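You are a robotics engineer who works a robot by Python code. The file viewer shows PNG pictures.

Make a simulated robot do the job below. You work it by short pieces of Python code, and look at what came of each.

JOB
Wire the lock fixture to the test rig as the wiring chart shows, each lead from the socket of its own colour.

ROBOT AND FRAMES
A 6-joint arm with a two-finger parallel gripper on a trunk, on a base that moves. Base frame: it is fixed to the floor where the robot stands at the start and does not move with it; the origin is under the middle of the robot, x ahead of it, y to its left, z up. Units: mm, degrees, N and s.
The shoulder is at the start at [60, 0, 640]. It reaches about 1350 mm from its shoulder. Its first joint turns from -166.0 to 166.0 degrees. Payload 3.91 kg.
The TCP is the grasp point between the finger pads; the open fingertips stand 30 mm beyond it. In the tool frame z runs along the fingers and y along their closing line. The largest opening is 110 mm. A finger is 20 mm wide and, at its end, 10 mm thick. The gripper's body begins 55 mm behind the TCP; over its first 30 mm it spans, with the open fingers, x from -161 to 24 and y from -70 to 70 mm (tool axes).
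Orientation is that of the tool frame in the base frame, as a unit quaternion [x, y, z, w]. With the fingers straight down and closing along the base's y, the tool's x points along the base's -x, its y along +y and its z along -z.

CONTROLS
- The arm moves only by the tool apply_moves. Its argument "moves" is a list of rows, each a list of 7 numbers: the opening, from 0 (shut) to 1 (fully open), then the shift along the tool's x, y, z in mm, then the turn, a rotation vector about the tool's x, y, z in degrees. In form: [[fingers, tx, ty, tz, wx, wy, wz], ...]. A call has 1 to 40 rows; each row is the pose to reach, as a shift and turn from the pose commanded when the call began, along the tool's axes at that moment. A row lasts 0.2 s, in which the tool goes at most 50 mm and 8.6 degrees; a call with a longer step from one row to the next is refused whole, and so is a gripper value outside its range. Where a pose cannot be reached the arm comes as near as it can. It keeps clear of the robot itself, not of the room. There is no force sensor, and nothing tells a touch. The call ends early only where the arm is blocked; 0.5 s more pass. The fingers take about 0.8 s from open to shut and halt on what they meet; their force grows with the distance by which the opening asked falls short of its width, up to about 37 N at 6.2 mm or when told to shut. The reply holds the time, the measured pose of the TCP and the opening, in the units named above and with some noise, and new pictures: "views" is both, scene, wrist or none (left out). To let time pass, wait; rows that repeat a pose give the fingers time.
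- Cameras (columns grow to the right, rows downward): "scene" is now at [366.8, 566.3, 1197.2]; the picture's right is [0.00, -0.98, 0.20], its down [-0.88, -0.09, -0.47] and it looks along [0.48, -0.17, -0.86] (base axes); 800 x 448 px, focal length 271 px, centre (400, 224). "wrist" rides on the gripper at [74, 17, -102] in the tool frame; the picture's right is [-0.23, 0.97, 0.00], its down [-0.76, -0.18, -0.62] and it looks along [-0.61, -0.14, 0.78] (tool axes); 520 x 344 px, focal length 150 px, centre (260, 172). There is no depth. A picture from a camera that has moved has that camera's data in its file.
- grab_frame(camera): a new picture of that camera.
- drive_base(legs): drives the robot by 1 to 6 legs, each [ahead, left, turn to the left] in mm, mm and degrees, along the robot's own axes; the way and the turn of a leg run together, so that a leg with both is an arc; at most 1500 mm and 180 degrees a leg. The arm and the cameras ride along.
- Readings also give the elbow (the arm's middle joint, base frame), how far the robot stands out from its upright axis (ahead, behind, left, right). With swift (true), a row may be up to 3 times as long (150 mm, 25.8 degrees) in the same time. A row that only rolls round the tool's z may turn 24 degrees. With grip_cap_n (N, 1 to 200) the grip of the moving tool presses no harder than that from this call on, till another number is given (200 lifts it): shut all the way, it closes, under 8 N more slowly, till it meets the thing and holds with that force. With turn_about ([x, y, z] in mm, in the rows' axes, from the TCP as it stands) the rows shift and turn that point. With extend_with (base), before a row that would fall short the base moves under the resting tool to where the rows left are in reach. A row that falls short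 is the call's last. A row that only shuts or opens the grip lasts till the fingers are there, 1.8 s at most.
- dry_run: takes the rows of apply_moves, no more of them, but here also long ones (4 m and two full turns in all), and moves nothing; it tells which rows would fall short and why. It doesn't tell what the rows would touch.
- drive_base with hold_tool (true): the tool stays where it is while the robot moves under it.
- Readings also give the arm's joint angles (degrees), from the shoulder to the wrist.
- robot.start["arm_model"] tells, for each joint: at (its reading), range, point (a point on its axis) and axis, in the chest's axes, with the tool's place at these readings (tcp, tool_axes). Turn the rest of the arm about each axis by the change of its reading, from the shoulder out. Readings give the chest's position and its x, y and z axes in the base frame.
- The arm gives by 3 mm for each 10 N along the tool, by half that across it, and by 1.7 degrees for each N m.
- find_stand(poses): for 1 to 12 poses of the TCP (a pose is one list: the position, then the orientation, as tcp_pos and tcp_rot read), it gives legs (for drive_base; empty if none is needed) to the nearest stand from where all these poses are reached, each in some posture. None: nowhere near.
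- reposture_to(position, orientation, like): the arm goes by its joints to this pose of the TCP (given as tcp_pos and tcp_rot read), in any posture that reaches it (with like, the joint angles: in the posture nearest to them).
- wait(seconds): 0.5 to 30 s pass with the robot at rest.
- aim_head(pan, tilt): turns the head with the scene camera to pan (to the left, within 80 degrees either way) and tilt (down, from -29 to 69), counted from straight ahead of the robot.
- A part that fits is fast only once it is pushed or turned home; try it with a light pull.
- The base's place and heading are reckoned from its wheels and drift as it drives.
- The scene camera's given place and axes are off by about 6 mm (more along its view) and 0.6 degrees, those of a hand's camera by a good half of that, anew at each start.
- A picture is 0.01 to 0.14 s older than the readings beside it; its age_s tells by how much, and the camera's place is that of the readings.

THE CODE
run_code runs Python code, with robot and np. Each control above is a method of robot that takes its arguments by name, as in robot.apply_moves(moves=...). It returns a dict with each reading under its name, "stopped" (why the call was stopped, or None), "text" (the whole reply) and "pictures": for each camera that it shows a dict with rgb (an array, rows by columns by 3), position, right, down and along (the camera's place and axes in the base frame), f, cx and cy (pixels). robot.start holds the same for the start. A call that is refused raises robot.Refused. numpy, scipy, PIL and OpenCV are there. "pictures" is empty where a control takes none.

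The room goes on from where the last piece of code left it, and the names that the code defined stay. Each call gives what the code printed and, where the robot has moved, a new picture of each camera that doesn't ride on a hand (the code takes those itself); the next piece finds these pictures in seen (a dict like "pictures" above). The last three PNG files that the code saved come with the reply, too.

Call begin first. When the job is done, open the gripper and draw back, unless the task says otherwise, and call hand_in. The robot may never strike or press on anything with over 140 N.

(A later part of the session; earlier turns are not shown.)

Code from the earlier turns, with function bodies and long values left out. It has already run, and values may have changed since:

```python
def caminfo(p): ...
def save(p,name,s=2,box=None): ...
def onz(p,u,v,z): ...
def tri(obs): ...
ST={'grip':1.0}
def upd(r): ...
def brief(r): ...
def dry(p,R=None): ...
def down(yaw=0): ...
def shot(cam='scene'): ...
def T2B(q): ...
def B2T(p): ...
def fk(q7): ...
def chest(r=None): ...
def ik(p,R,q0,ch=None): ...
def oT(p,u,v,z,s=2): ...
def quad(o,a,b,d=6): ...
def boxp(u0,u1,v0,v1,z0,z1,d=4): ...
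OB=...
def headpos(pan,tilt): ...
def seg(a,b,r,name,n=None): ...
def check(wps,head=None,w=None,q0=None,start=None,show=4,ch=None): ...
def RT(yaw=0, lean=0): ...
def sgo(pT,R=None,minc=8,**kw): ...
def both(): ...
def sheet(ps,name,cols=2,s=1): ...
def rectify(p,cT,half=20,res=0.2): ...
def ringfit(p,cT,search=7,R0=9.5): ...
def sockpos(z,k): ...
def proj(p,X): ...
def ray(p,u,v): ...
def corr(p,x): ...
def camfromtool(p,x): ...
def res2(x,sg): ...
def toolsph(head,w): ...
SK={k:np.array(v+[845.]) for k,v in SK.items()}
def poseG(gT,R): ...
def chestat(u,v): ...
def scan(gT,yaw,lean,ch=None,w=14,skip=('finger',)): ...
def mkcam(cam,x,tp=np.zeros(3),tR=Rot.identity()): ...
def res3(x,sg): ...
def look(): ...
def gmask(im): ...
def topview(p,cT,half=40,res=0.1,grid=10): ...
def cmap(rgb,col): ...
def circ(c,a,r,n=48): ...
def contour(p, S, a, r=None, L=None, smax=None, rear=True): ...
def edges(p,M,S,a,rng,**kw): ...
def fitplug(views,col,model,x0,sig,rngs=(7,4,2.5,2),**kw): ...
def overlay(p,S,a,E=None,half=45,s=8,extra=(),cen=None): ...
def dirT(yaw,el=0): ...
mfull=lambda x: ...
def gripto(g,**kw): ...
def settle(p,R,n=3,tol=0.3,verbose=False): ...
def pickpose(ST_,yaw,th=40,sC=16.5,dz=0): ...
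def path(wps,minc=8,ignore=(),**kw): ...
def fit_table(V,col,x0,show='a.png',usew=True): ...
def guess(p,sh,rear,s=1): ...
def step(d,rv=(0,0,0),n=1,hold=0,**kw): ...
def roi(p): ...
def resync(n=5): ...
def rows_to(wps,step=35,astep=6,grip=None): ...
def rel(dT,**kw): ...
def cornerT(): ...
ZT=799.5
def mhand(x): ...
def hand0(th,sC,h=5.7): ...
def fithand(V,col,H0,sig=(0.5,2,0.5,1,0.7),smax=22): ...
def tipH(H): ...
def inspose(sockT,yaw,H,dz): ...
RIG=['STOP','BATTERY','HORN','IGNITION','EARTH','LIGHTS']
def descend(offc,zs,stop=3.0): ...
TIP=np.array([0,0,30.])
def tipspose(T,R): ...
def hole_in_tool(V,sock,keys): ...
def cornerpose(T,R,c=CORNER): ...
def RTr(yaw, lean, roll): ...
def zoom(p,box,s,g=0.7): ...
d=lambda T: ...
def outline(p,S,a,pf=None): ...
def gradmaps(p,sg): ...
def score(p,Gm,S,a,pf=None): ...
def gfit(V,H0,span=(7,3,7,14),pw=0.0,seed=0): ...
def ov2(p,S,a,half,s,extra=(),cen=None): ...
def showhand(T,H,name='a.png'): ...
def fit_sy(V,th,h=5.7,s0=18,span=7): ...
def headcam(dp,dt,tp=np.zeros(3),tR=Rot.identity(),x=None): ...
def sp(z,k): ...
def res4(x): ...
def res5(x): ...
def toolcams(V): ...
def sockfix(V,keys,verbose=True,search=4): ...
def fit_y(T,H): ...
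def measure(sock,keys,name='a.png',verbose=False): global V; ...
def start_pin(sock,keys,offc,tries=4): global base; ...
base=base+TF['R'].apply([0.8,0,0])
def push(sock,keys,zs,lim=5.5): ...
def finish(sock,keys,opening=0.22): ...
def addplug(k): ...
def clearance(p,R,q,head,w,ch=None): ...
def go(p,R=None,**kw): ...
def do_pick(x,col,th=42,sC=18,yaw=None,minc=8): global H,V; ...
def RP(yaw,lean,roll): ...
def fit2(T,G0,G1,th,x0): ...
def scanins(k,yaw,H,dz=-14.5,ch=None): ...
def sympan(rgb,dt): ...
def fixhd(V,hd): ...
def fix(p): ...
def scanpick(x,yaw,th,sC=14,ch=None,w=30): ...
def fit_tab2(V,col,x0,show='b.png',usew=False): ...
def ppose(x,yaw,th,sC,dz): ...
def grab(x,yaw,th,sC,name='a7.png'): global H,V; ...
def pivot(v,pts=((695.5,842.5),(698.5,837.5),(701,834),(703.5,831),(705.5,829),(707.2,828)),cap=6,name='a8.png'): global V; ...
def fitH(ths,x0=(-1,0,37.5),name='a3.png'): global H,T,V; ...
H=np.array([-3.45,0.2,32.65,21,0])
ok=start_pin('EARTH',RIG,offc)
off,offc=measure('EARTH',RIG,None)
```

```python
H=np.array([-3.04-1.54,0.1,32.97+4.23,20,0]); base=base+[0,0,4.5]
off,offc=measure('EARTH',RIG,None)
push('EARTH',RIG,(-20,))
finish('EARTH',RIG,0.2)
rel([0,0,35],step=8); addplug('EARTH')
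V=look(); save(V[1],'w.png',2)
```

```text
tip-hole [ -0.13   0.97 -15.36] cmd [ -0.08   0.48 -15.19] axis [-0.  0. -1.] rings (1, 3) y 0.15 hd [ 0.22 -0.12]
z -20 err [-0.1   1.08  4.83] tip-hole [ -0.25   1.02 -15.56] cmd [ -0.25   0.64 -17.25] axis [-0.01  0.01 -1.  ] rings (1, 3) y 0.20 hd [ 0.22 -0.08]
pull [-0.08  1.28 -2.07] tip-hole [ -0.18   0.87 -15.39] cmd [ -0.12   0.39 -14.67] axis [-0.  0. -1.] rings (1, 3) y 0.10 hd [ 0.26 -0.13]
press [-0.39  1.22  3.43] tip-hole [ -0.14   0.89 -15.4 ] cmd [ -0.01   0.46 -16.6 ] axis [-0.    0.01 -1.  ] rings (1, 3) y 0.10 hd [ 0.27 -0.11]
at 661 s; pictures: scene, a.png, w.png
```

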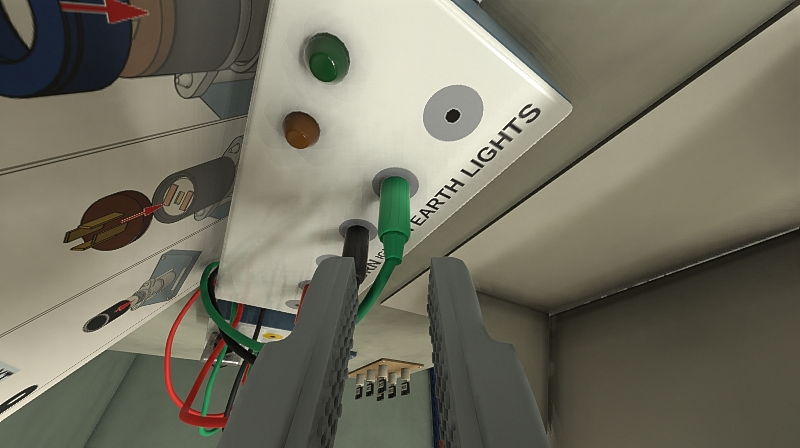

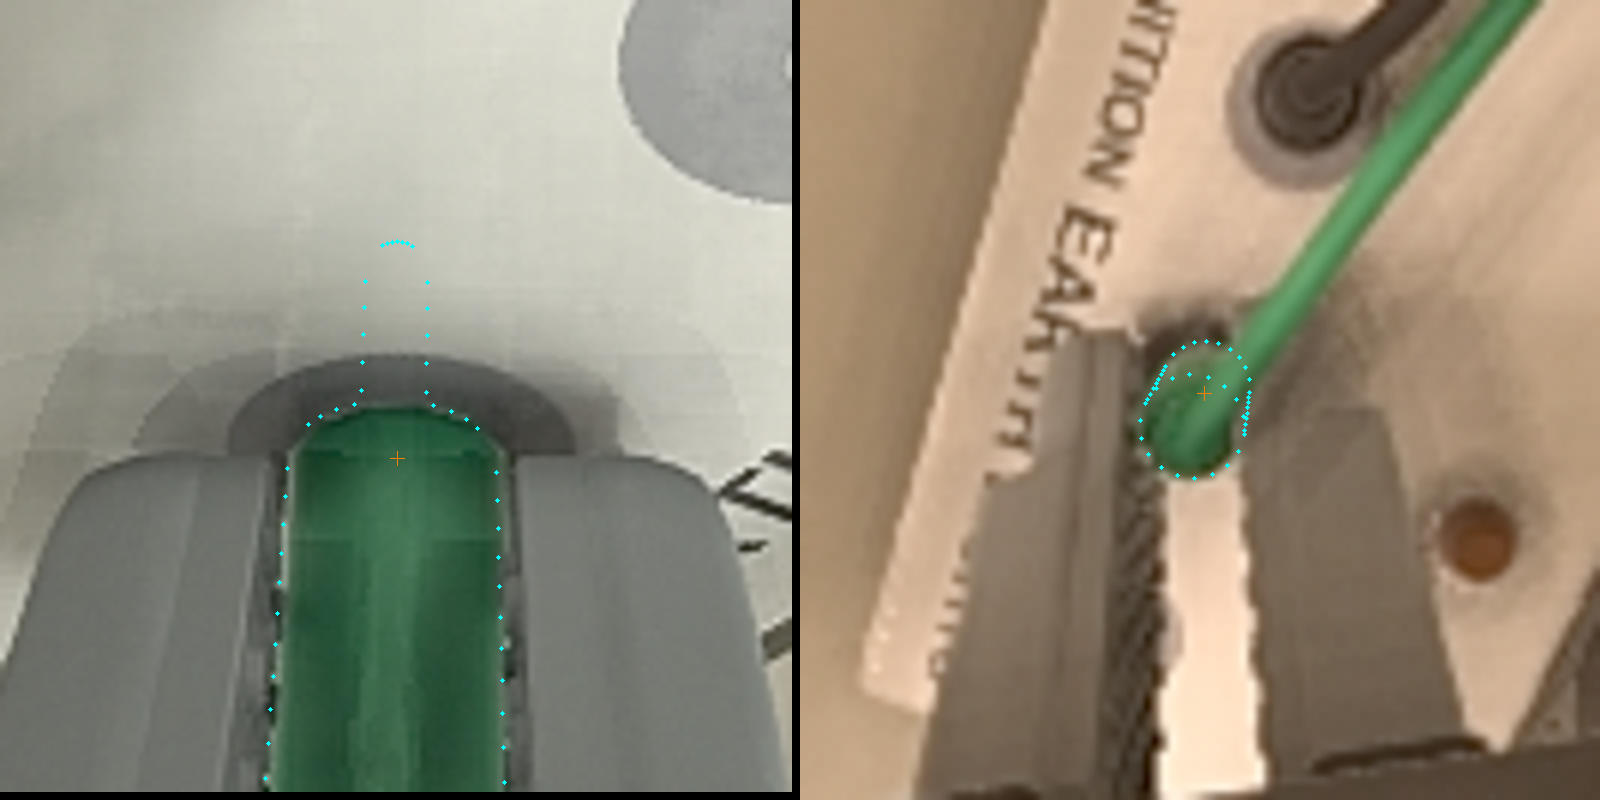

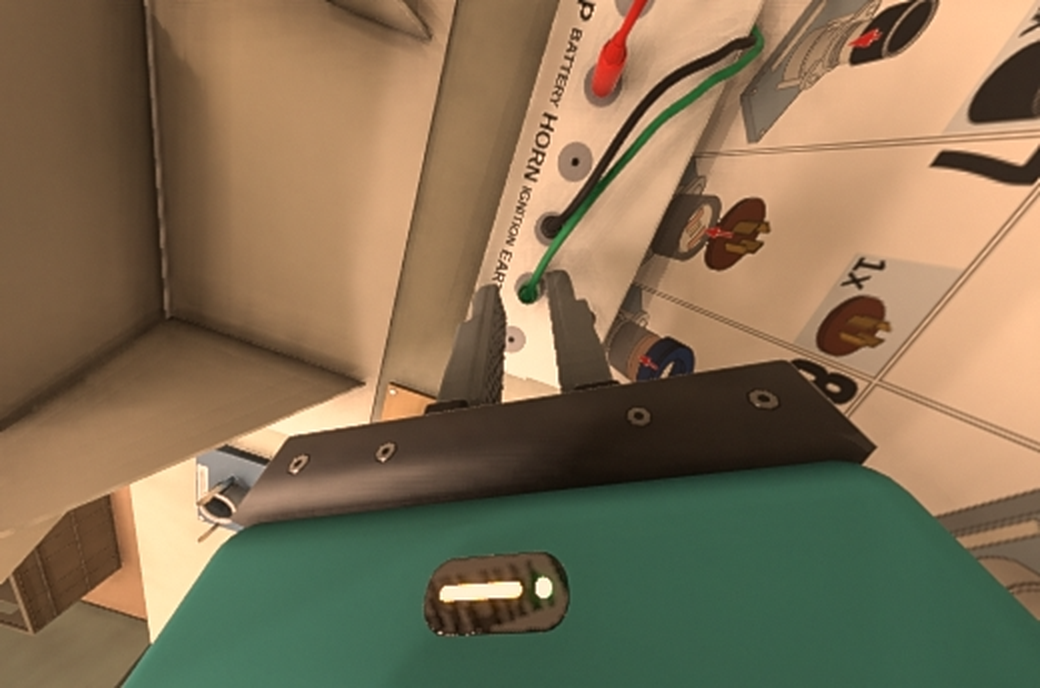

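```python
for k,v in OB.items(): print(k,v.min(0).round(),v.max(0).round())
rel([0,0,60],step=12)
wps=[tipspose([770,220,1020],RT(-55,-8)),tipspose([790,100,1050],RT(10,0)),tipspose([790,-60,1040],RT(80,5))]
check(wps,show=6)
```

```text
table [ 405. -500.  766.] [1030.  912.  799.]
chart [461.  48. 800.] [ 690.  474. 1066.]
ign [816.  34. 800.] [ 991.  466. 1103.]
fuel [ 829. -720.  800.] [1004. -290. 1103.]
lockbox [718. 489. 798.] [806. 638. 845.]
lock [772. 488. 845.] [808. 616. 882.]
rig [717. 216. 798.] [806. 440. 845.]
lamps [780. 230. 845.] [803. 272. 856.]
blue [585. 681. 798.] [657. 886. 872.]
keys [436. 695. 798.] [531. 880. 865.]
tray [ 669. -250.  798.] [744. 142. 860.]
plug_black [744. 540. 845.] [755. 551. 881.]
plug_IGNITION [744. 305. 845.] [755. 316. 881.]
ignbase [819.  34. 804.] [1009.  467.  804.]
wall [1027. -500.  790.] [1027. 1000. 1390.]
plug_red [744. 612. 845.] [755. 623. 881.]
plug_BATTERY [744. 377. 845.] [755. 388. 881.]
plug_green [744. 576. 845.] [755. 587. 881.]
plug_EARTH [744. 269. 845.] [755. 280. 881.]
qend [  34.   13.    0.   75.    5.   94. -114.] jointmargin 21 idx 5 jump 9 [('finger/plug_EARTH', 83), ('head/ign', 85), ('body/chart', 88), ('finger/plug_IGNITION', 90), ('fore/chart', 100), ('upper/table', 101)]
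at 662 s; pictures: scene
```

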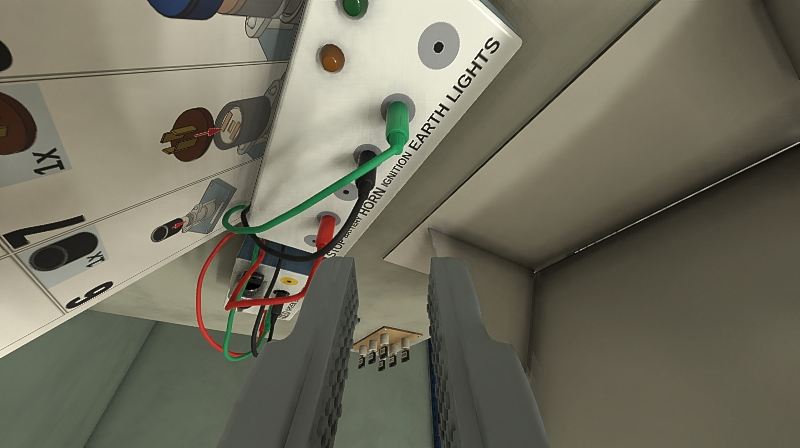

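```python
path(wps,step=25)
V=look(); save(V[0],'s.png',2); save(V[1],'w.png',2)
```

```text
qend [  34.   13.   75.    5.   94. -114.] margin 21 [('finger/plug_EARTH', 83), ('head/ign', 85), ('body/chart', 88), ('finger/plug_IGNITION', 90)]
at 670 s; pictures: scene, s.png, w.png
```

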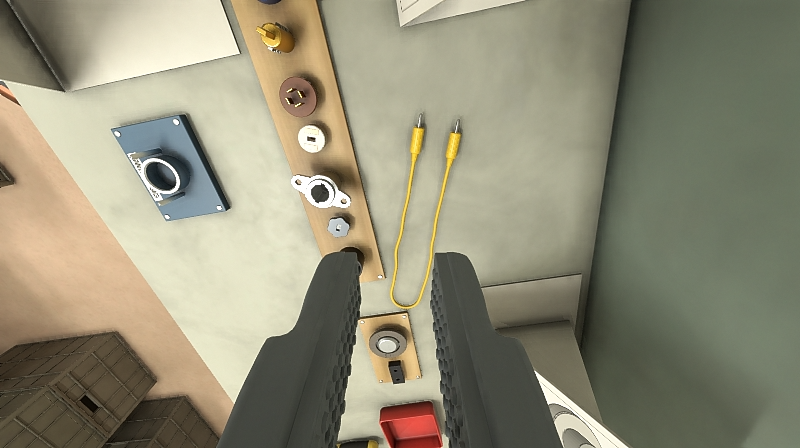

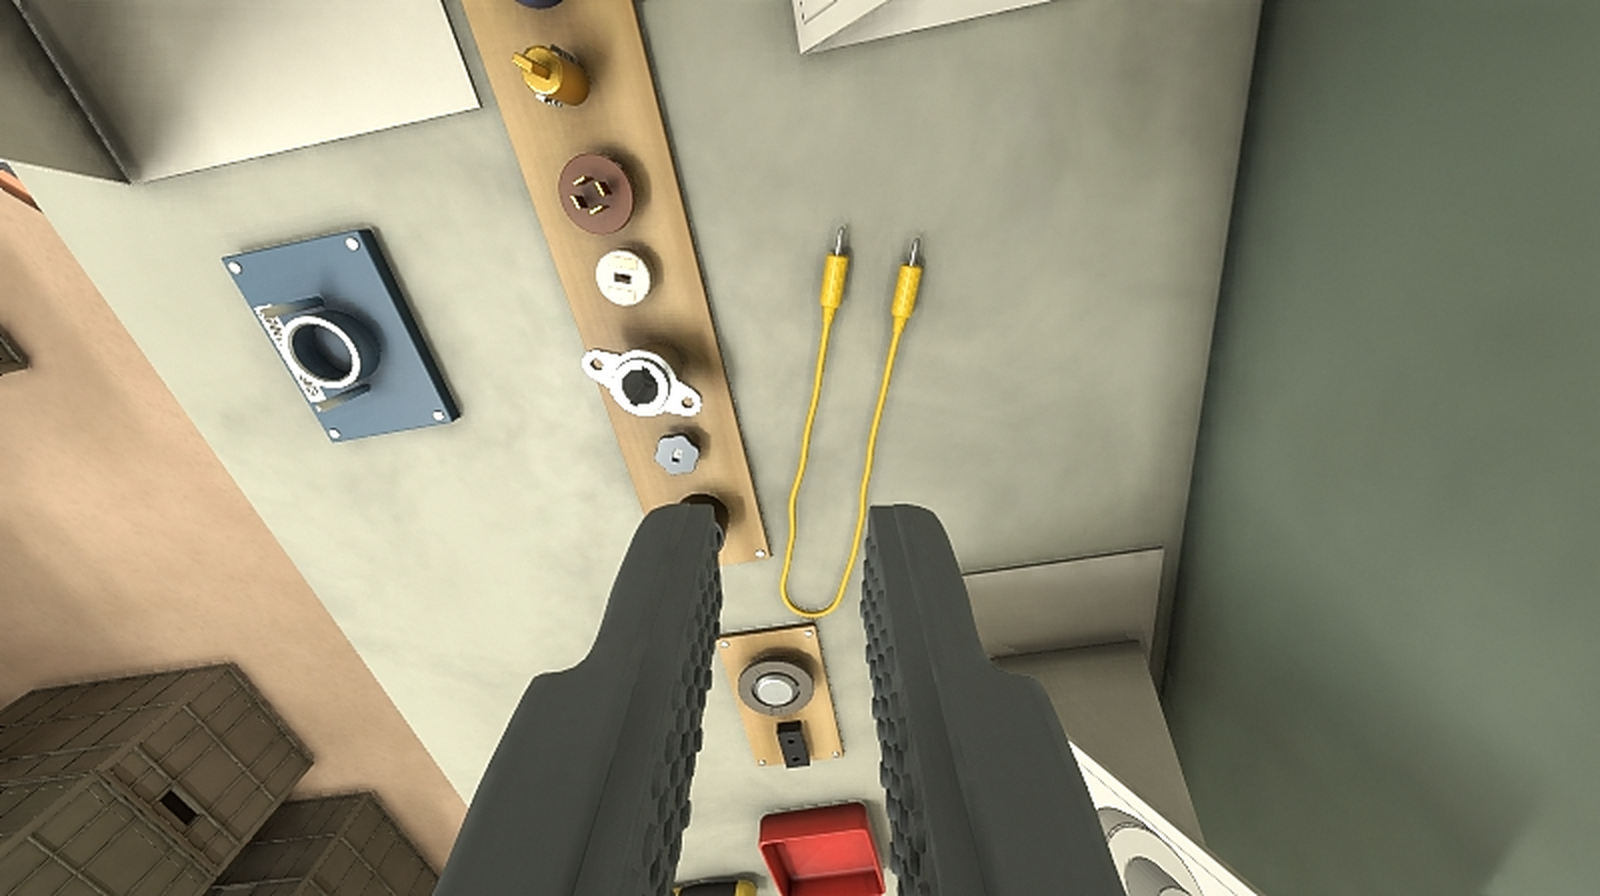

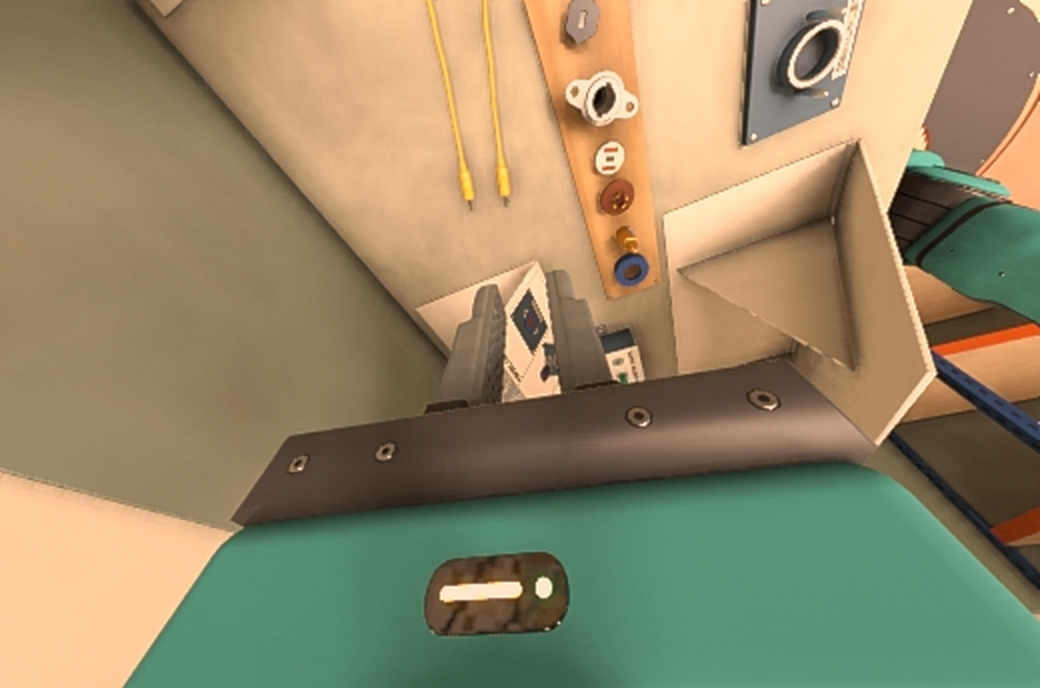

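```python
yA=fit_tab2(V,'yellow',guess(V[0],(838,255),(831,306),2),'b1.png')
yB=fit_tab2(V,'yellow',guess(V[0],(912,266),(902,316),2),None)
for th in (42,46,50): scanpick(yA,yA[2],th,16,w=28)
for th in (42,46): scanpick(yA,yA[2]-15,th,16,w=28)
for th in (42,46):
    Hs=hand0(th,17,6); print(th,Hs)
    for yaw in (135,145,155,165): scanins('yellow',yaw,Hs)
Hs=np.array([-2,0,38,17,0])
for yaw in (90,120,150,165): scanins('yellow',yaw,Hs)
for yaw in (-60,-40,0,40,60,90,120): scanins('STOP',yaw,Hs)
```

```text
plug [809.73 -43.89  72.03 804.55] 34 34 0.2
on table [809.71 -43.81 805.2 ] 72.02861740297031
plug [847.86 -56.09  72.46 804.42] 34 33 0.22
on table [847.74 -55.97 805.2 ] 72.45943503332285
72.02861740297031 42 q[44, 23, 93, 42, 90, -126] m25 wcam/tray -18 body/tray -11 wrist/tray 13 finger/tray 15
72.02861740297031 46 q[43, 22, 93, 39, 87, -125] m28 wcam/tray -18 body/tray -6 finger/tray 16 wrist/tray 21
72.02861740297031 50 q[42, 21, 94, 36, 85, -124] m30 wcam/tray -17 body/tray -2 finger/tray 18 wrist/tray 29
57.02861740297031 42 q[45, 19, 99, 48, 79, -119] m36 wcam/tray -19 body/tray -10 finger/tray 4 wrist/tray 8
57.02861740297031 46 q[44, 18, 99, 44, 78, -117] m37 wcam/tray -17 body/tray -6 finger/tray 7 wrist/tray 16
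42 [-5.83  0.   38.62 42.    0.  ]
yellow 135 q[-33, -2, 118, -48, 63, -79] m29 head/lockbox 16 body/plug_red 25 body/plug_green 28 head/plug_red 34
yellow 145 q[-32, -4, 121, -49, 56, -87] m26 head/lockbox 28 body/plug_red 32 body/plug_green 33 body/plug_black 48
yellow 155 q[-31, -7, 123, -48, 48, -95] m24 fore/chart 35 head/lockbox 40 body/plug_green 41 body/plug_red 44
yellow 165 q[-29, -9, 125, -46, 40, -106] m22 fore/chart 18 wrist/chart 24 body/chart 38 body/plug_green 50
46 [-6.4   0.   37.49 46.    0.  ]
yellow 135 q[-34, -1, 119, -52, 64, -75] m28 head/lockbox 11 body/plug_red 20 body/plug_green 25 head/plug_red 34
yellow 145 q[-34, -4, 122, -54, 56, -82] m25 head/lockbox 25 body/plug_red 29 body/plug_green 31 head/table 45
yellow 155 q[-32, -7, 125, -55, 48, -90] m22 head/lockbox 38 body/plug_green 40 fore/chart 40 body/plug_red 42
yellow 165 q[-30, -9, 127, -54, 39, -99] m20 fore/chart 21 wrist/chart 26 body/chart 37 head/table 45
yellow 90 q[-24, 4, 107, -16, 77, -61] m38 head/plug_green 15 head/plug_red 16 head/lock 26 fore/chart 30
yellow 120 q[-25, 1, 110, -19, 68, -88] m37 head/plug_red 17 head/plug_green 19 fore/chart 23 head/plug_black 44
yellow 150 q[-23, -2, 114, -16, 59, -119] m33 fore/chart 8 body/plug_green 46 head/plug_green 48 body/plug_black 49
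yellow 165 q[-22, -4, 115, -13, 56, -137] m32 fore/chart -2 wrist/chart 36 body/plug_green 49 body/plug_black 52
STOP -60 q[-3, 2, 109, 15, 77, 59] m38 body/chart 11 head/plug_IGNITION 17 fore/chart 22 head/ign 35
STOP -40 q[-4, 4, 107, 12, 82, 42] m33 head/ign 15 fore/chart 27 body/chart 29 headpivot/ign 35
STOP 0 q[-8, 6, 104, 2, 87, 8] m28 head/ign 8 headpivot/ign 9 fore/chart 33 wcam/chart 44
STOP 40 q[-12, 5, 105, -8, 85, -25] m30 head/lock 15 head/ign 15 fore/chart 28 wcam/chart 39
STOP 60 q[-14, 4, 107, -12, 82, -42] m33 head/lock 11 fore/chart 23 head/plug_black 28 wcam/chart 35
STOP 90 q[-16, 1, 110, -17, 74, -68] m37 fore/chart 11 head/lock 11 head/plug_black 28 body/chart 33
STOP 120 q[-16, -2, 114, -18, 66, -97] m33 fore/chart 0 body/chart 4 head/plug_black 28 head/lock 34
at 670 s; pictures: b1.png
```

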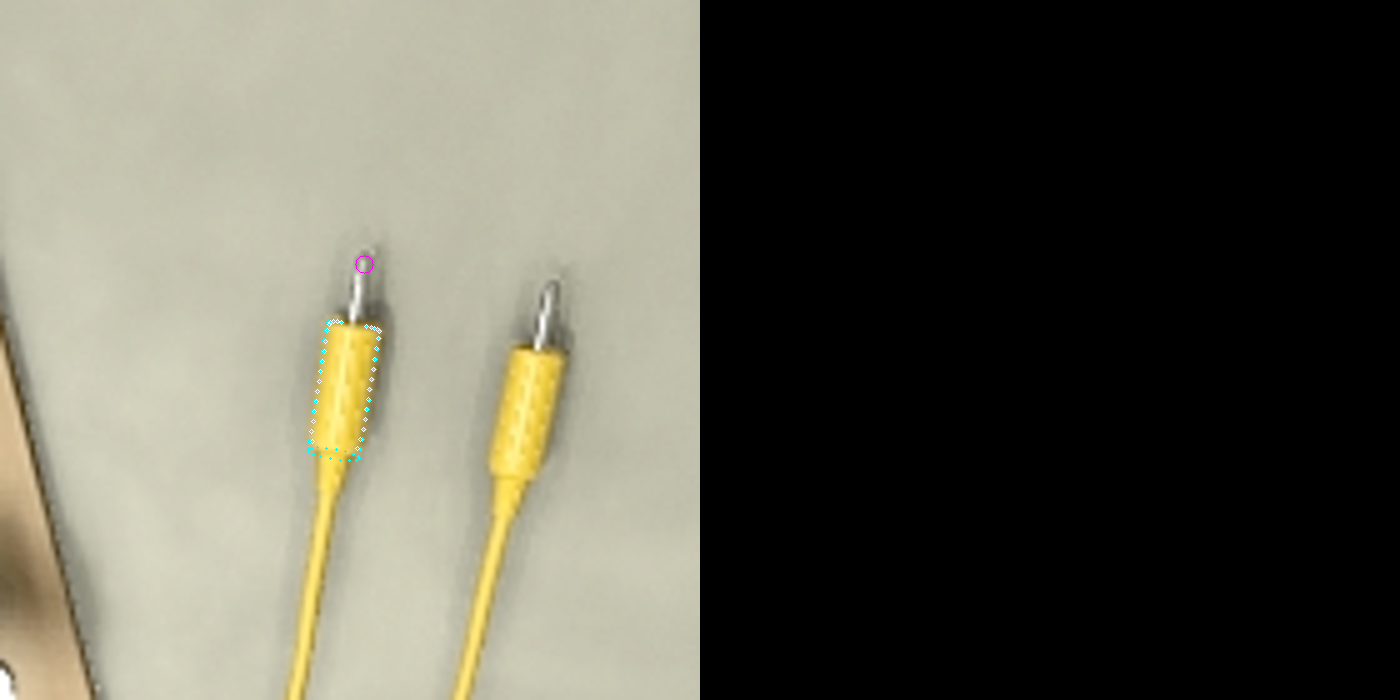

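```python
for n,px,z in [('tray backright',(772,556),804),('tray back edge',(640,5),804),('tray front edge',(465,5),804),('ign corner',(803,53),802),('ign side',(1050,2),802),('fuel base back',(1162,547),803),('fuel base',(965,573),803),('chart base',(480,106),803),('wall',(1230,200),ZT),('wall',(1185,530),ZT),('loop',(812,614),801),('flange ear',(698,403),830),('flange ear',(698,403),845)]:
    print(n,oT(V[0],px[0],px[1],z,2).round())
for yaw in (72,80,88):
    for th in (42,46,50): scanpick(yB,yaw,th,16,w=28)
```

```text
tray backright [ 737. -231.  804.]
tray back edge [738.  78. 804.]
tray front edge [659.  92. 804.]
ign corner [807.  48. 802.]
ign side [919.  47. 802.]
fuel base back [1000. -267.  803.]
fuel base [ 867. -268.  803.]
chart base [649.  55. 803.]
wall [1012.  -52.  799.]
wall [1016. -258.  799.]
loop [ 755. -290.  801.]
flange ear [ 722. -104.  830.]
flange ear [726. -98. 845.]
72 42 q[43, 26, 88, 42, 90, -124] m25 wcam/tray -2 body/tray 5 wcam/table 22 fore0/chart 33
72 46 q[42, 25, 88, 39, 88, -123] m27 wcam/tray -1 body/tray 11 fore0/chart 31 wcam/table 32
72 50 q[41, 25, 88, 36, 86, -122] m29 wcam/tray 0 body/tray 13 fore0/chart 30 fore/chart 35
80 42 q[42, 28, 85, 39, 95, -128] m20 body/tray 15 wcam/tray 17 wcam/table 22 fore0/chart 26
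80 46 q[41, 27, 85, 36, 93, -128] m22 wcam/tray 17 body/tray 18 fore0/chart 23 wcam/table 32
80 50 q[41, 26, 86, 34, 91, -127] m24 wcam/tray 18 body/tray 20 fore0/chart 21 fore/chart 31
88 42 q[41, 30, 82, 36, 100, -133] m15 fore0/chart 19 wcam/table 22 body/tray 26 fore/chart 33
88 46 q[41, 29, 83, 33, 98, -133] m17 fore0/chart 17 body/tray 26 fore/chart 29 wcam/table 32
88 50 q[40, 28, 83, 31, 95, -132] m20 fore0/chart 14 fore/chart 26 body/tray 27 wcam/tray 37
at 670 s; pictures: none, as the robot has not moved
```

```python
gripto(0.26)
wps=[tipspose([830,-70,960],RT(82,20)),ppose(yB,82,50,17,70),ppose(yB,82,46,17,16)]
path(wps,step=15)
V=look(); yB=fit_tab2(V,'yellow',yB,'b1.png'); save(V[1],'w.png',2)
```

```text
qend [  41.   27.   84.   36.   95. -128.] margin 18 [('finger/table', 18), ('wcam/tray', 23), ('fore0/chart', 26), ('body/tray', 26)]
plug [852.29 -54.05  74.64 803.69] 33 30 0.11
on table [852.21 -54.25 805.2 ] 74.64353912021043
at 678 s; pictures: scene, b1.png, w.png
```

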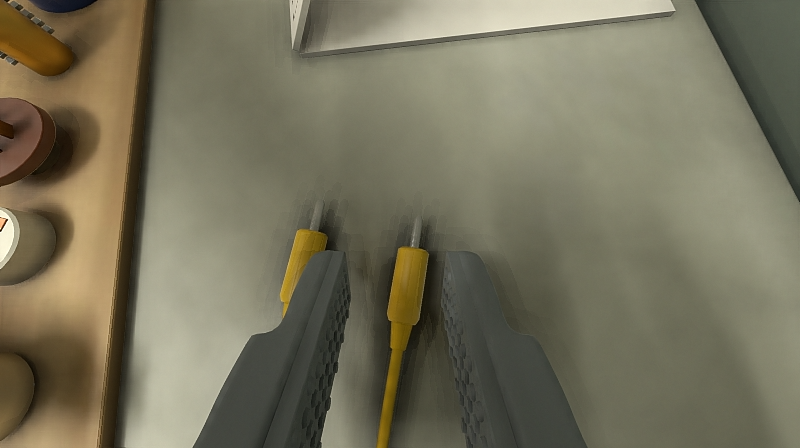

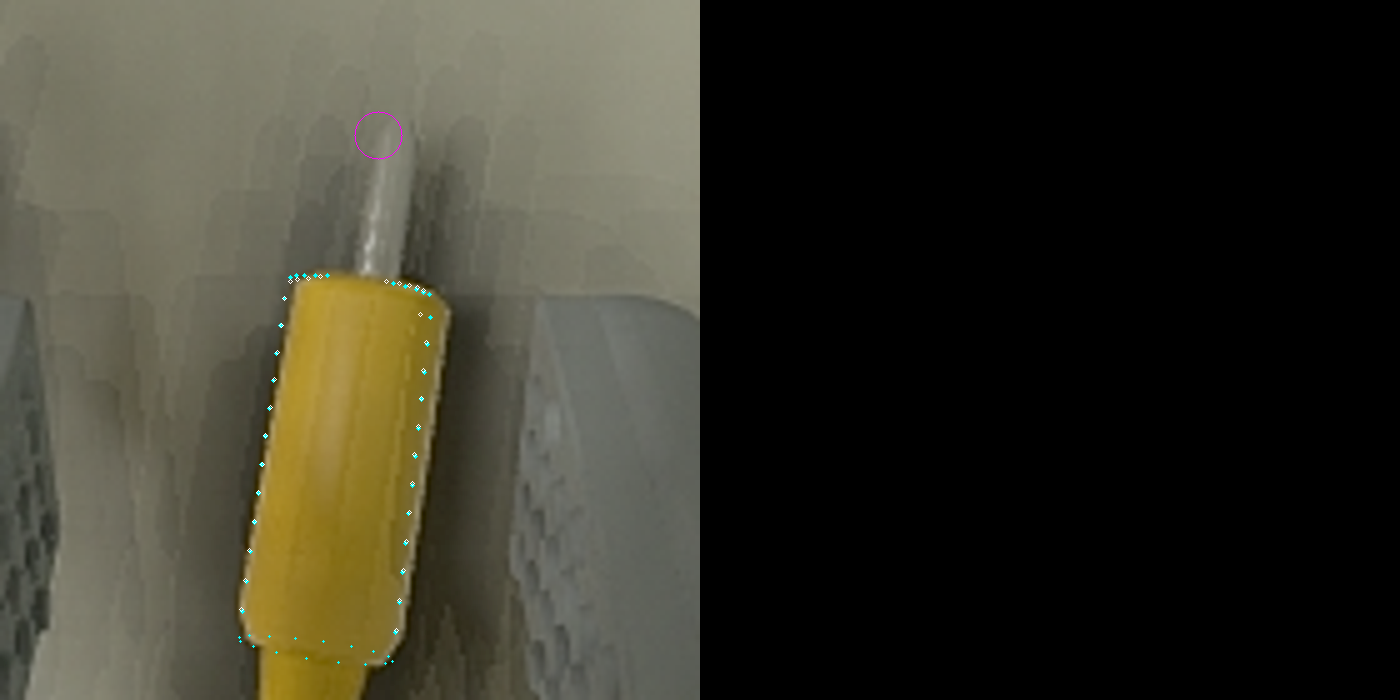

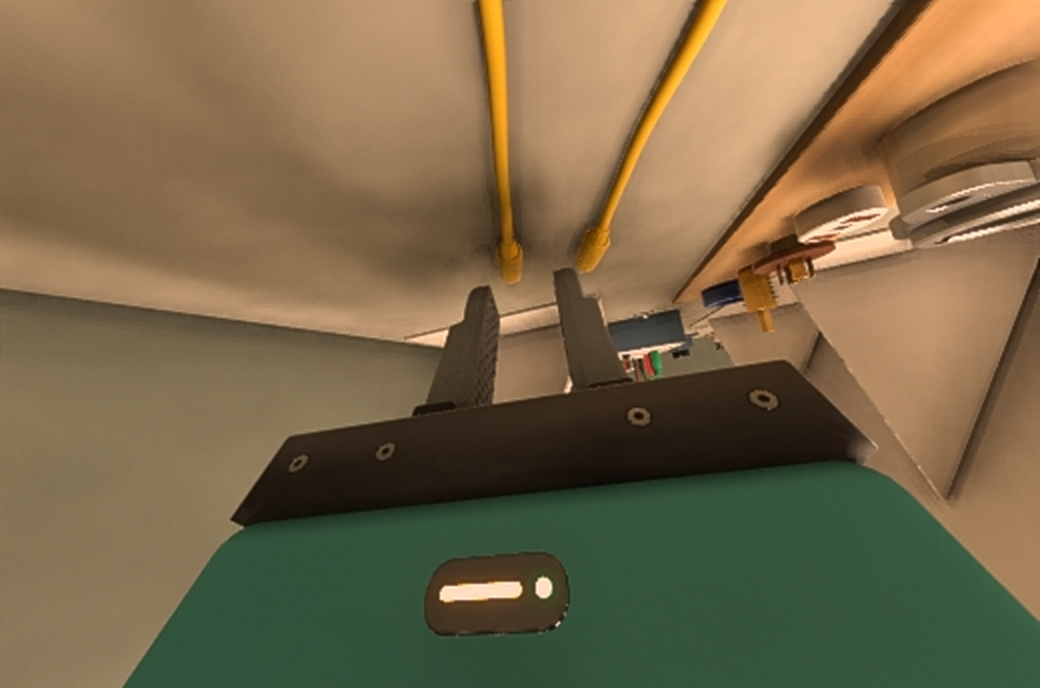

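```python
yB=np.array([853.2,-54.3,74.])
grab(yB,82,46,17)
```

```text
qend [  41.   28.   84.   36.   94. -129.] margin 21 [('fore0/chart', 21), ('body/tray', 26), ('wcam/tray', 28), ('fore/chart', 33)]
corner [849.7  -70.87 799.62] [ 1.01 -0.31  0.67]
w 10.5
[-5.74  0.12 36.86 46.    0.  ] 16.08204702138901 25.60970910647457
at 682 s; pictures: scene, a7.png
```

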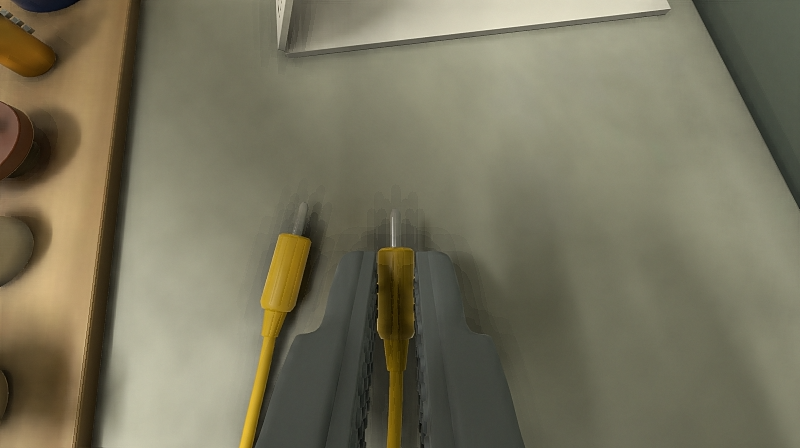

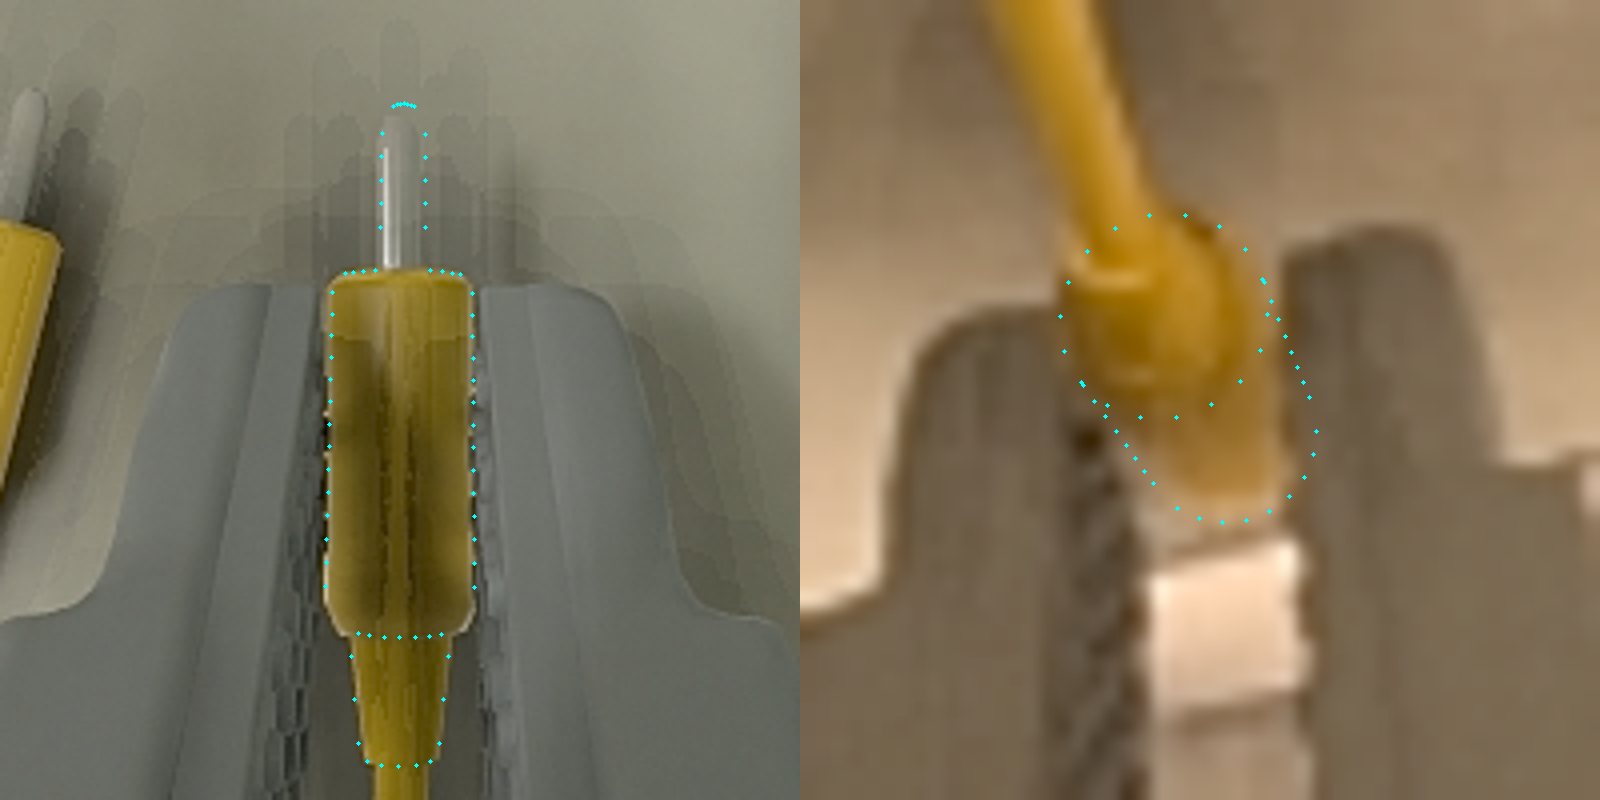

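```python
wps=[tipspose([860,-80,930],RT(78,44)),tipspose([875,-80,1060],RT(50,46)),tipspose([885,-70,1170],RT(15,50))]
wps2=[tipspose([885,-60,1300],RT(0,52)),tipspose([880,-50,1450],RT(0,55))]
check(wps+wps2,show=6)
ims=[]
for w_ in wps:
    path([w_],step=15,minc=15,ignore=(('finger','table'),)); V=look(); ims.append(V[0])
sheet(ims+[V[1]],'a5.png')
```

```text
qend [ 37.  21.   0.  25.  29.  85. -26.] jointmargin 13 idx 5 jump 11 [('fore0/chart', 31), ('wcam/tray', 38), ('finger/table', 42), ('fore/chart', 43), ('body/tray', 48), ('upper/table', 60)]
qend [  42.   26.   74.   38.  102. -119.] margin 13 [('fore0/chart', 31), ('wcam/tray', 38), ('fore/chart', 43), ('body/tray', 48)]
qend [ 43.  19.  71.  46.  91. -92.] margin 15 [('upper/table', 68), ('fore0/chart', 71), ('fore/chart', 82), ('body/fuel', 95)]
qend [ 40.  10.  74.  42.  68. -61.] margin 28 [('upper/table', 94), ('head/wall', 120), ('finger/wall', 134), ('finger/ign', 136)]
at 691 s; pictures: scene, a5.png
```

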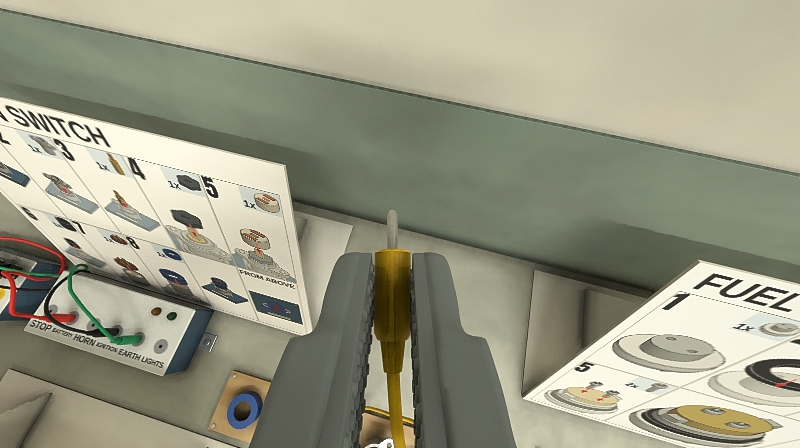

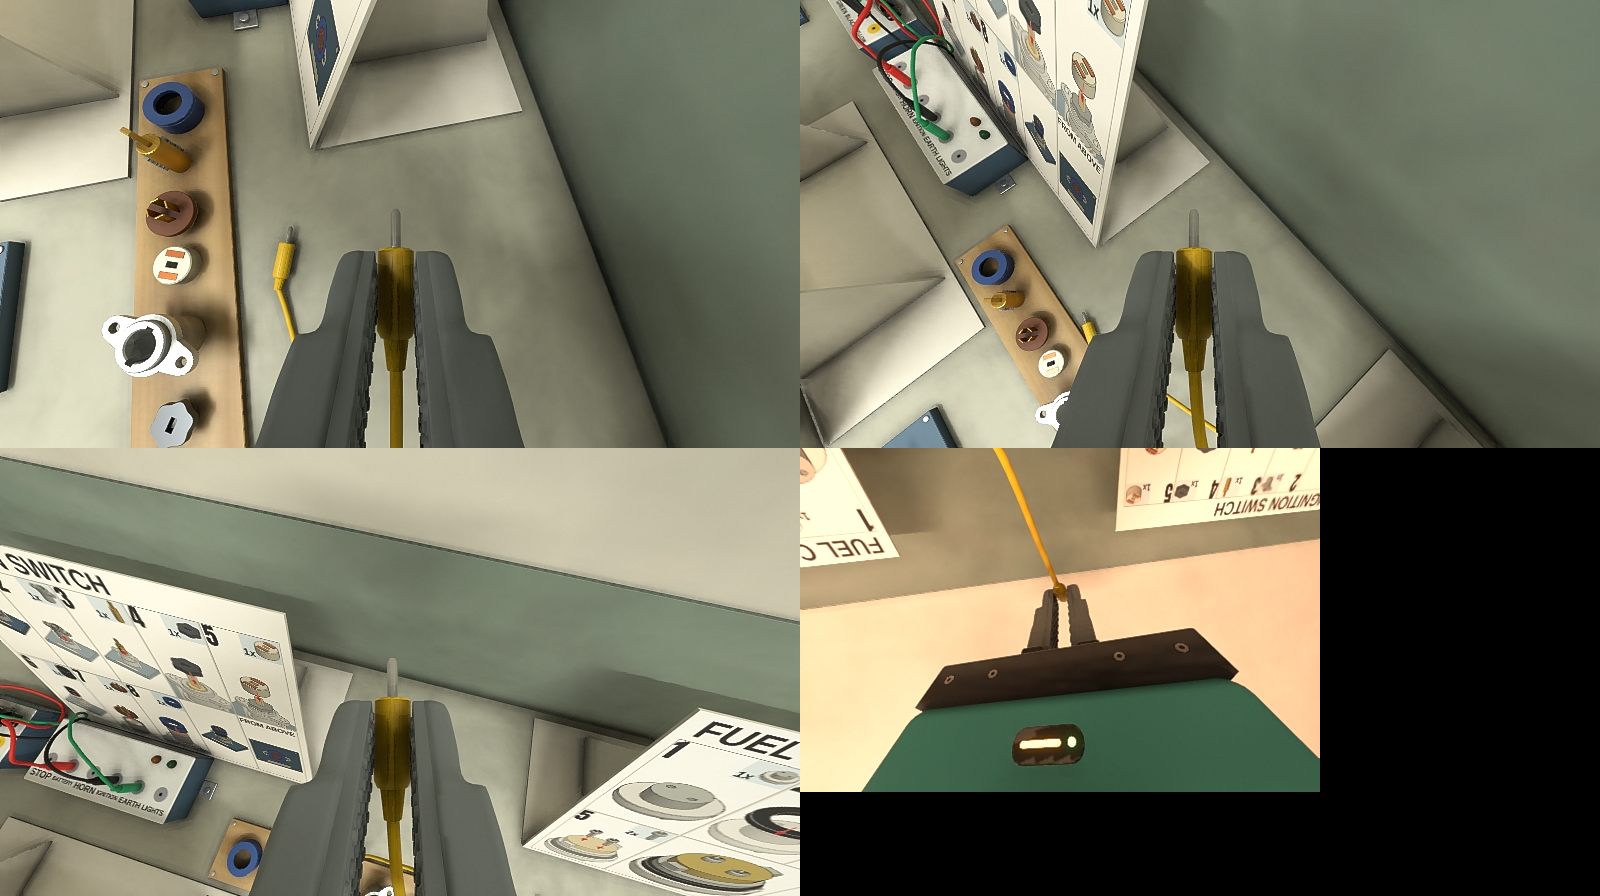

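```python
ims=[]
for w_ in [tipspose([890,-70,1250],RT(15,42)),tipspose([890,-65,1320],RT(10,44)),tipspose([885,-60,1380],RT(5,46))]:
    path([w_],step=6,minc=15); V=look(); ims.append(V[0]); print(ST['err'])
sheet(ims+[V[1]],'a5.png')
```

```text
qend [ 38.  15.  55.  33.  83. -50.] margin 32 [('upper/table', 97), ('head/wall', 116), ('finger/wall', 129), ('upper/chart', 150)]
[ 0.89 -1.11 -0.69]
qend [ 38.  17.  44.  31.  86. -41.] margin 29 [('upper/table', 89), ('head/wall', 117), ('finger/wall', 128), ('upper/chart', 141)]
[-0.58 -0.59  0.72]
qend [ 37.  21.  32.  29.  89. -32.] margin 26 [('upper/table', 78), ('head/wall', 128), ('upper/chart', 129), ('finger/wall', 133)]
[-0.53  0.52 -1.14]
at 705 s; pictures: scene, a5.png
```

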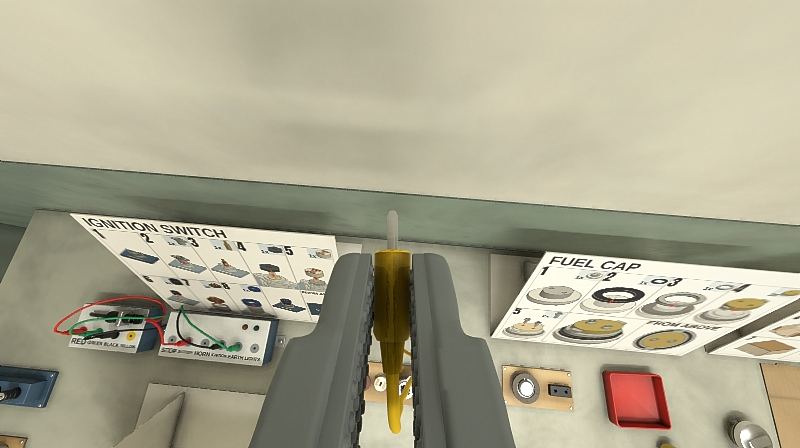

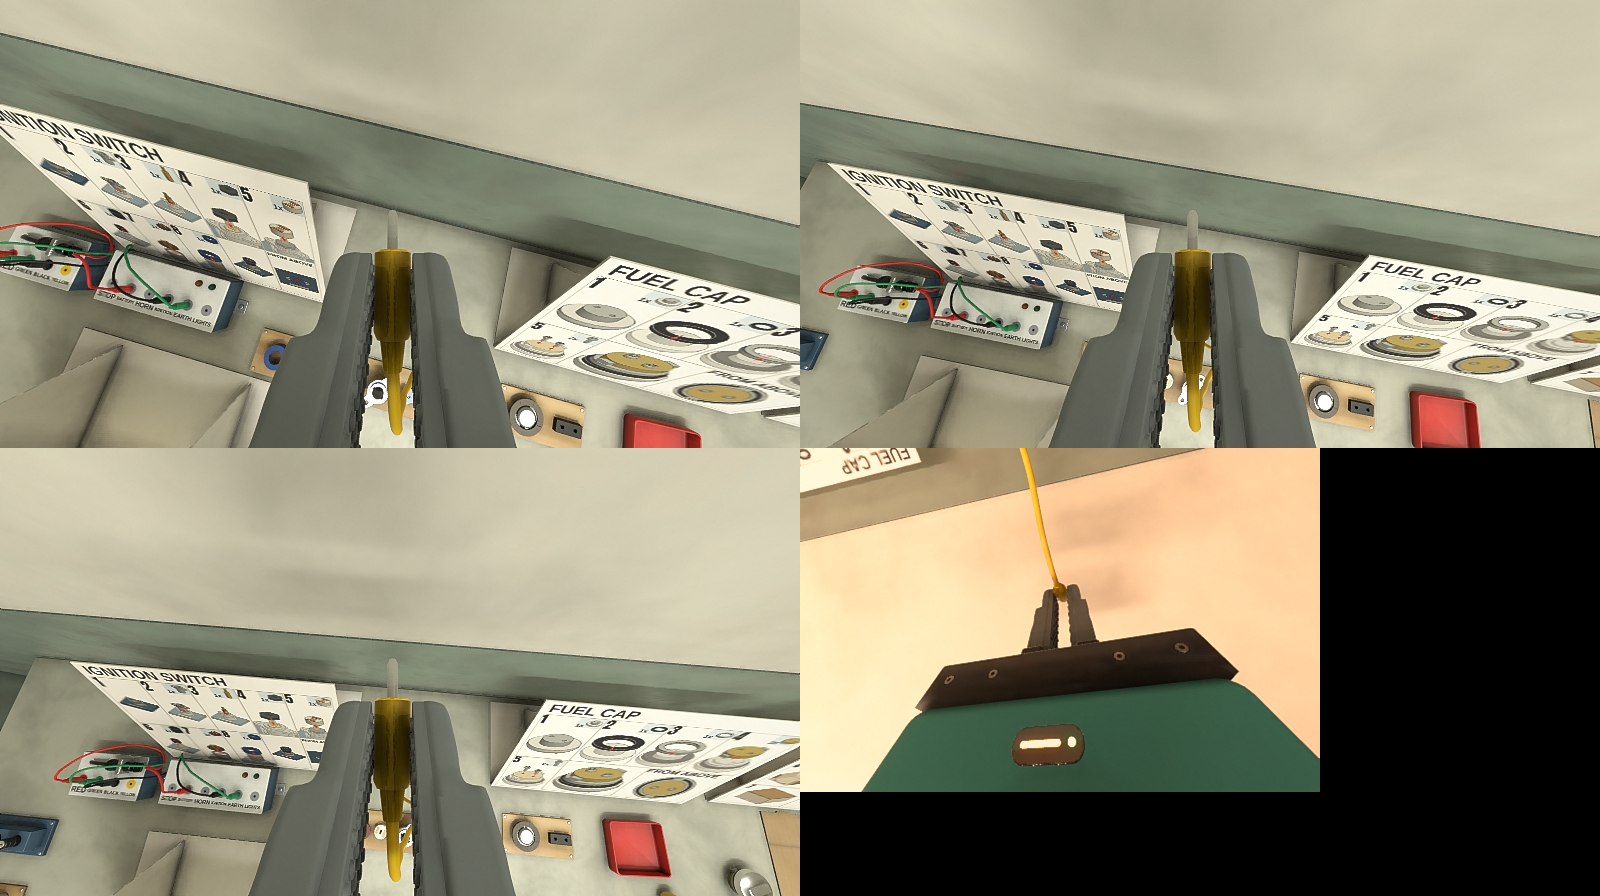

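```python
w_=tipspose([860,-45,1460],RP(0,54,-25))
path([w_],step=8,minc=15); robot.wait(seconds=1.5); V=look(); save(V[0],'s.png',2); save(V[1],'w.png',2)
```

```text
qend [42. 31.  7. 47. 98. -2.] margin 5 [('upper/table', 49), ('upper/chart', 97), ('finger/wall', 143), ('head/wall', 144)]
time_s: 707.6
tcp_pos: [834.9, 55.3, 1469.6]
tcp_rot: [0.033, 0.879, 0.209, 0.427]
grip_width: 10.4
joint angles: [41.8, 29.1, 0.0, 10.6, 45.7, 97.8, -5.0]
elbow: [412.2, 166.8, 1136.6]
out of reach, approached as far as the arm can: row 11 (row 11: the arm is stretched; short by 7.0 mm and 2.0 degrees)
joints allow a turn about the tool's z of: [170.0, -160.0]
robot x, y, heading: [81.1, 343.3, 7.8]
stands out: [739.0, 305.0, 305.0, 497.0]
chest position: [143.8, 349.1, 639.5]
chest axes: [[0.991, 0.134, -0.0038], [-0.134, 0.991, 0.0025], [0.0041, -0.0019, 1.0]]
head pan, tilt: [0.0, 30.0]
Traceback (most recent call last):
  File "code146", line 2, in <module>
    path([w_],step=8,minc=15); robot.wait(seconds=1.5); V=look(); save(V[0],'s.png',2); save(V[1],'w.png',2)
    ~~~~^^^^^^^^^^^^^^^^^^^^^
  File "code23", line 28, in path
    r=go(p,R,quiet=True,**kw)
  File "code79", line 15, in go
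    r=_go(p,R,**kw)
  File "code29", line 28, in go
    ST['cp'],ST['cR']=ST['p'].copy(),ST['R']; print(r['text']); raise Exception('stopped')
                                                                ^^^^^^^^^^^^^^^^^^^^^^^^^^
Exception: stopped
at 708 s; pictures: scene
```

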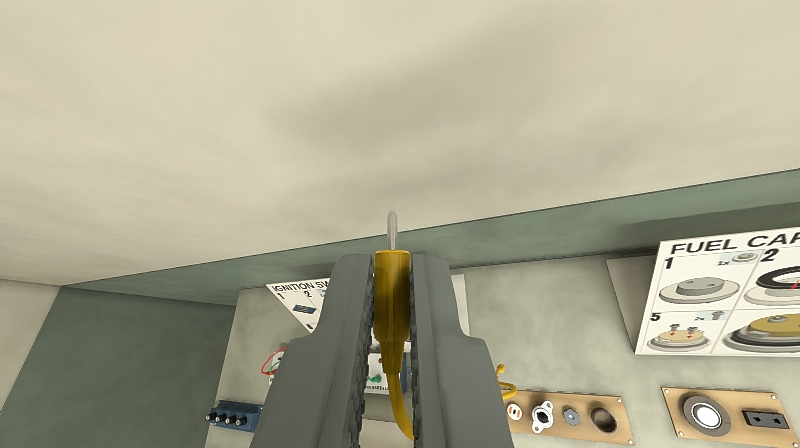

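```python
robot.wait(seconds=1.5); V=look()
sheet([zoom(V[0],(470,340,560,430),9)],'a5.png',cols=1)
print(B2T(V[0]['position']), B2T(ST['p']+ST['R'].apply(TIP)))
for z in (805,900,950,1000): print(z,oT(V[0],501,369,z,1).round())
```

```text
[ 841.6   -83.42 1530.98] [ 858.87  -47.13 1453.24]
805 [775. -18. 805.]
900 [784. -26. 900.]
950 [789. -31. 950.]
1000 [ 793.  -35. 1000.]
at 710 s; pictures: scene, a5.png
```

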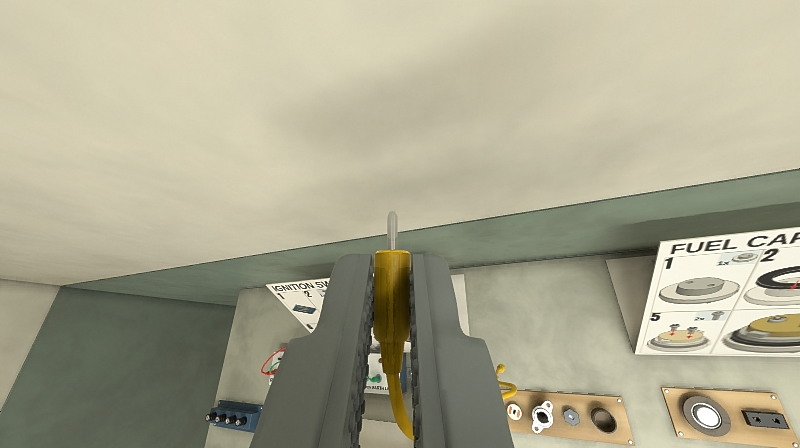

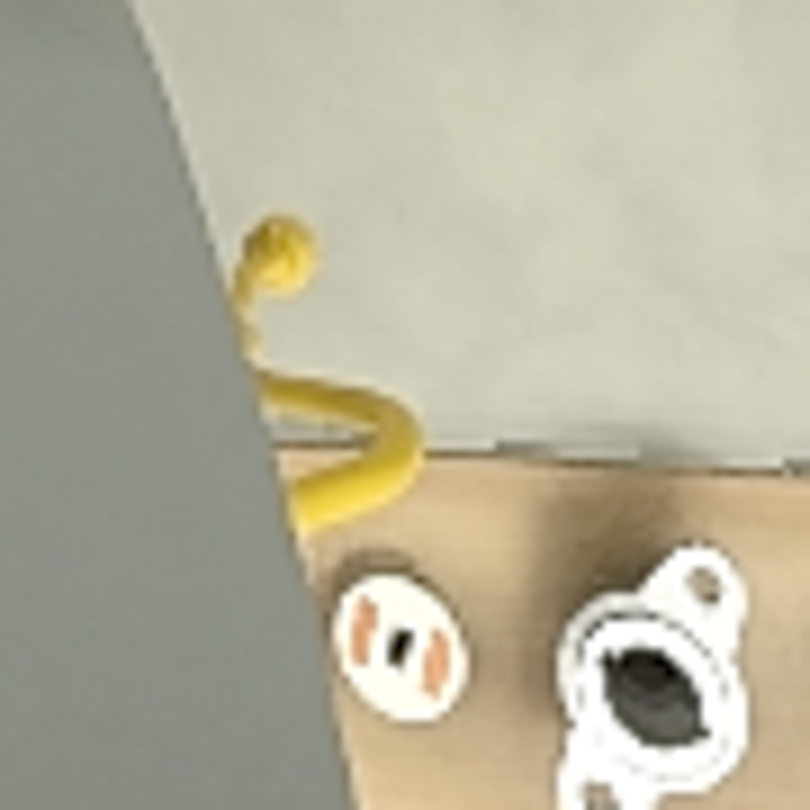

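```python
wps=[tipspose([850,100,1455],RP(0,56,-20)),tipspose([850,400,1460],RP(10,56,-15)),tipspose([860,650,1440],RP(35,58,-10)),tipspose([885,790,1370],RP(60,60,0)),tipspose([905,870,1290],RP(70,58,0))]
check(wps,show=5)
path(wps,step=12,minc=20); robot.wait(seconds=1.5); V=look(); save(V[0],'s.png',2)
```

```text
qend [-29.  20.   0.  50.  37.  65. -43.] jointmargin 25 idx 5 jump 17 [('upper/table', 75), ('body/wall', 81), ('head/wall', 90), ('finger/wall', 107), ('upper/chart', 112)]
qend [-29.  20.  50.  37.  65. -43.] margin 25 [('upper/table', 75), ('body/wall', 81), ('head/wall', 90), ('finger/wall', 107)]
at 735 s; pictures: scene, s.png
```

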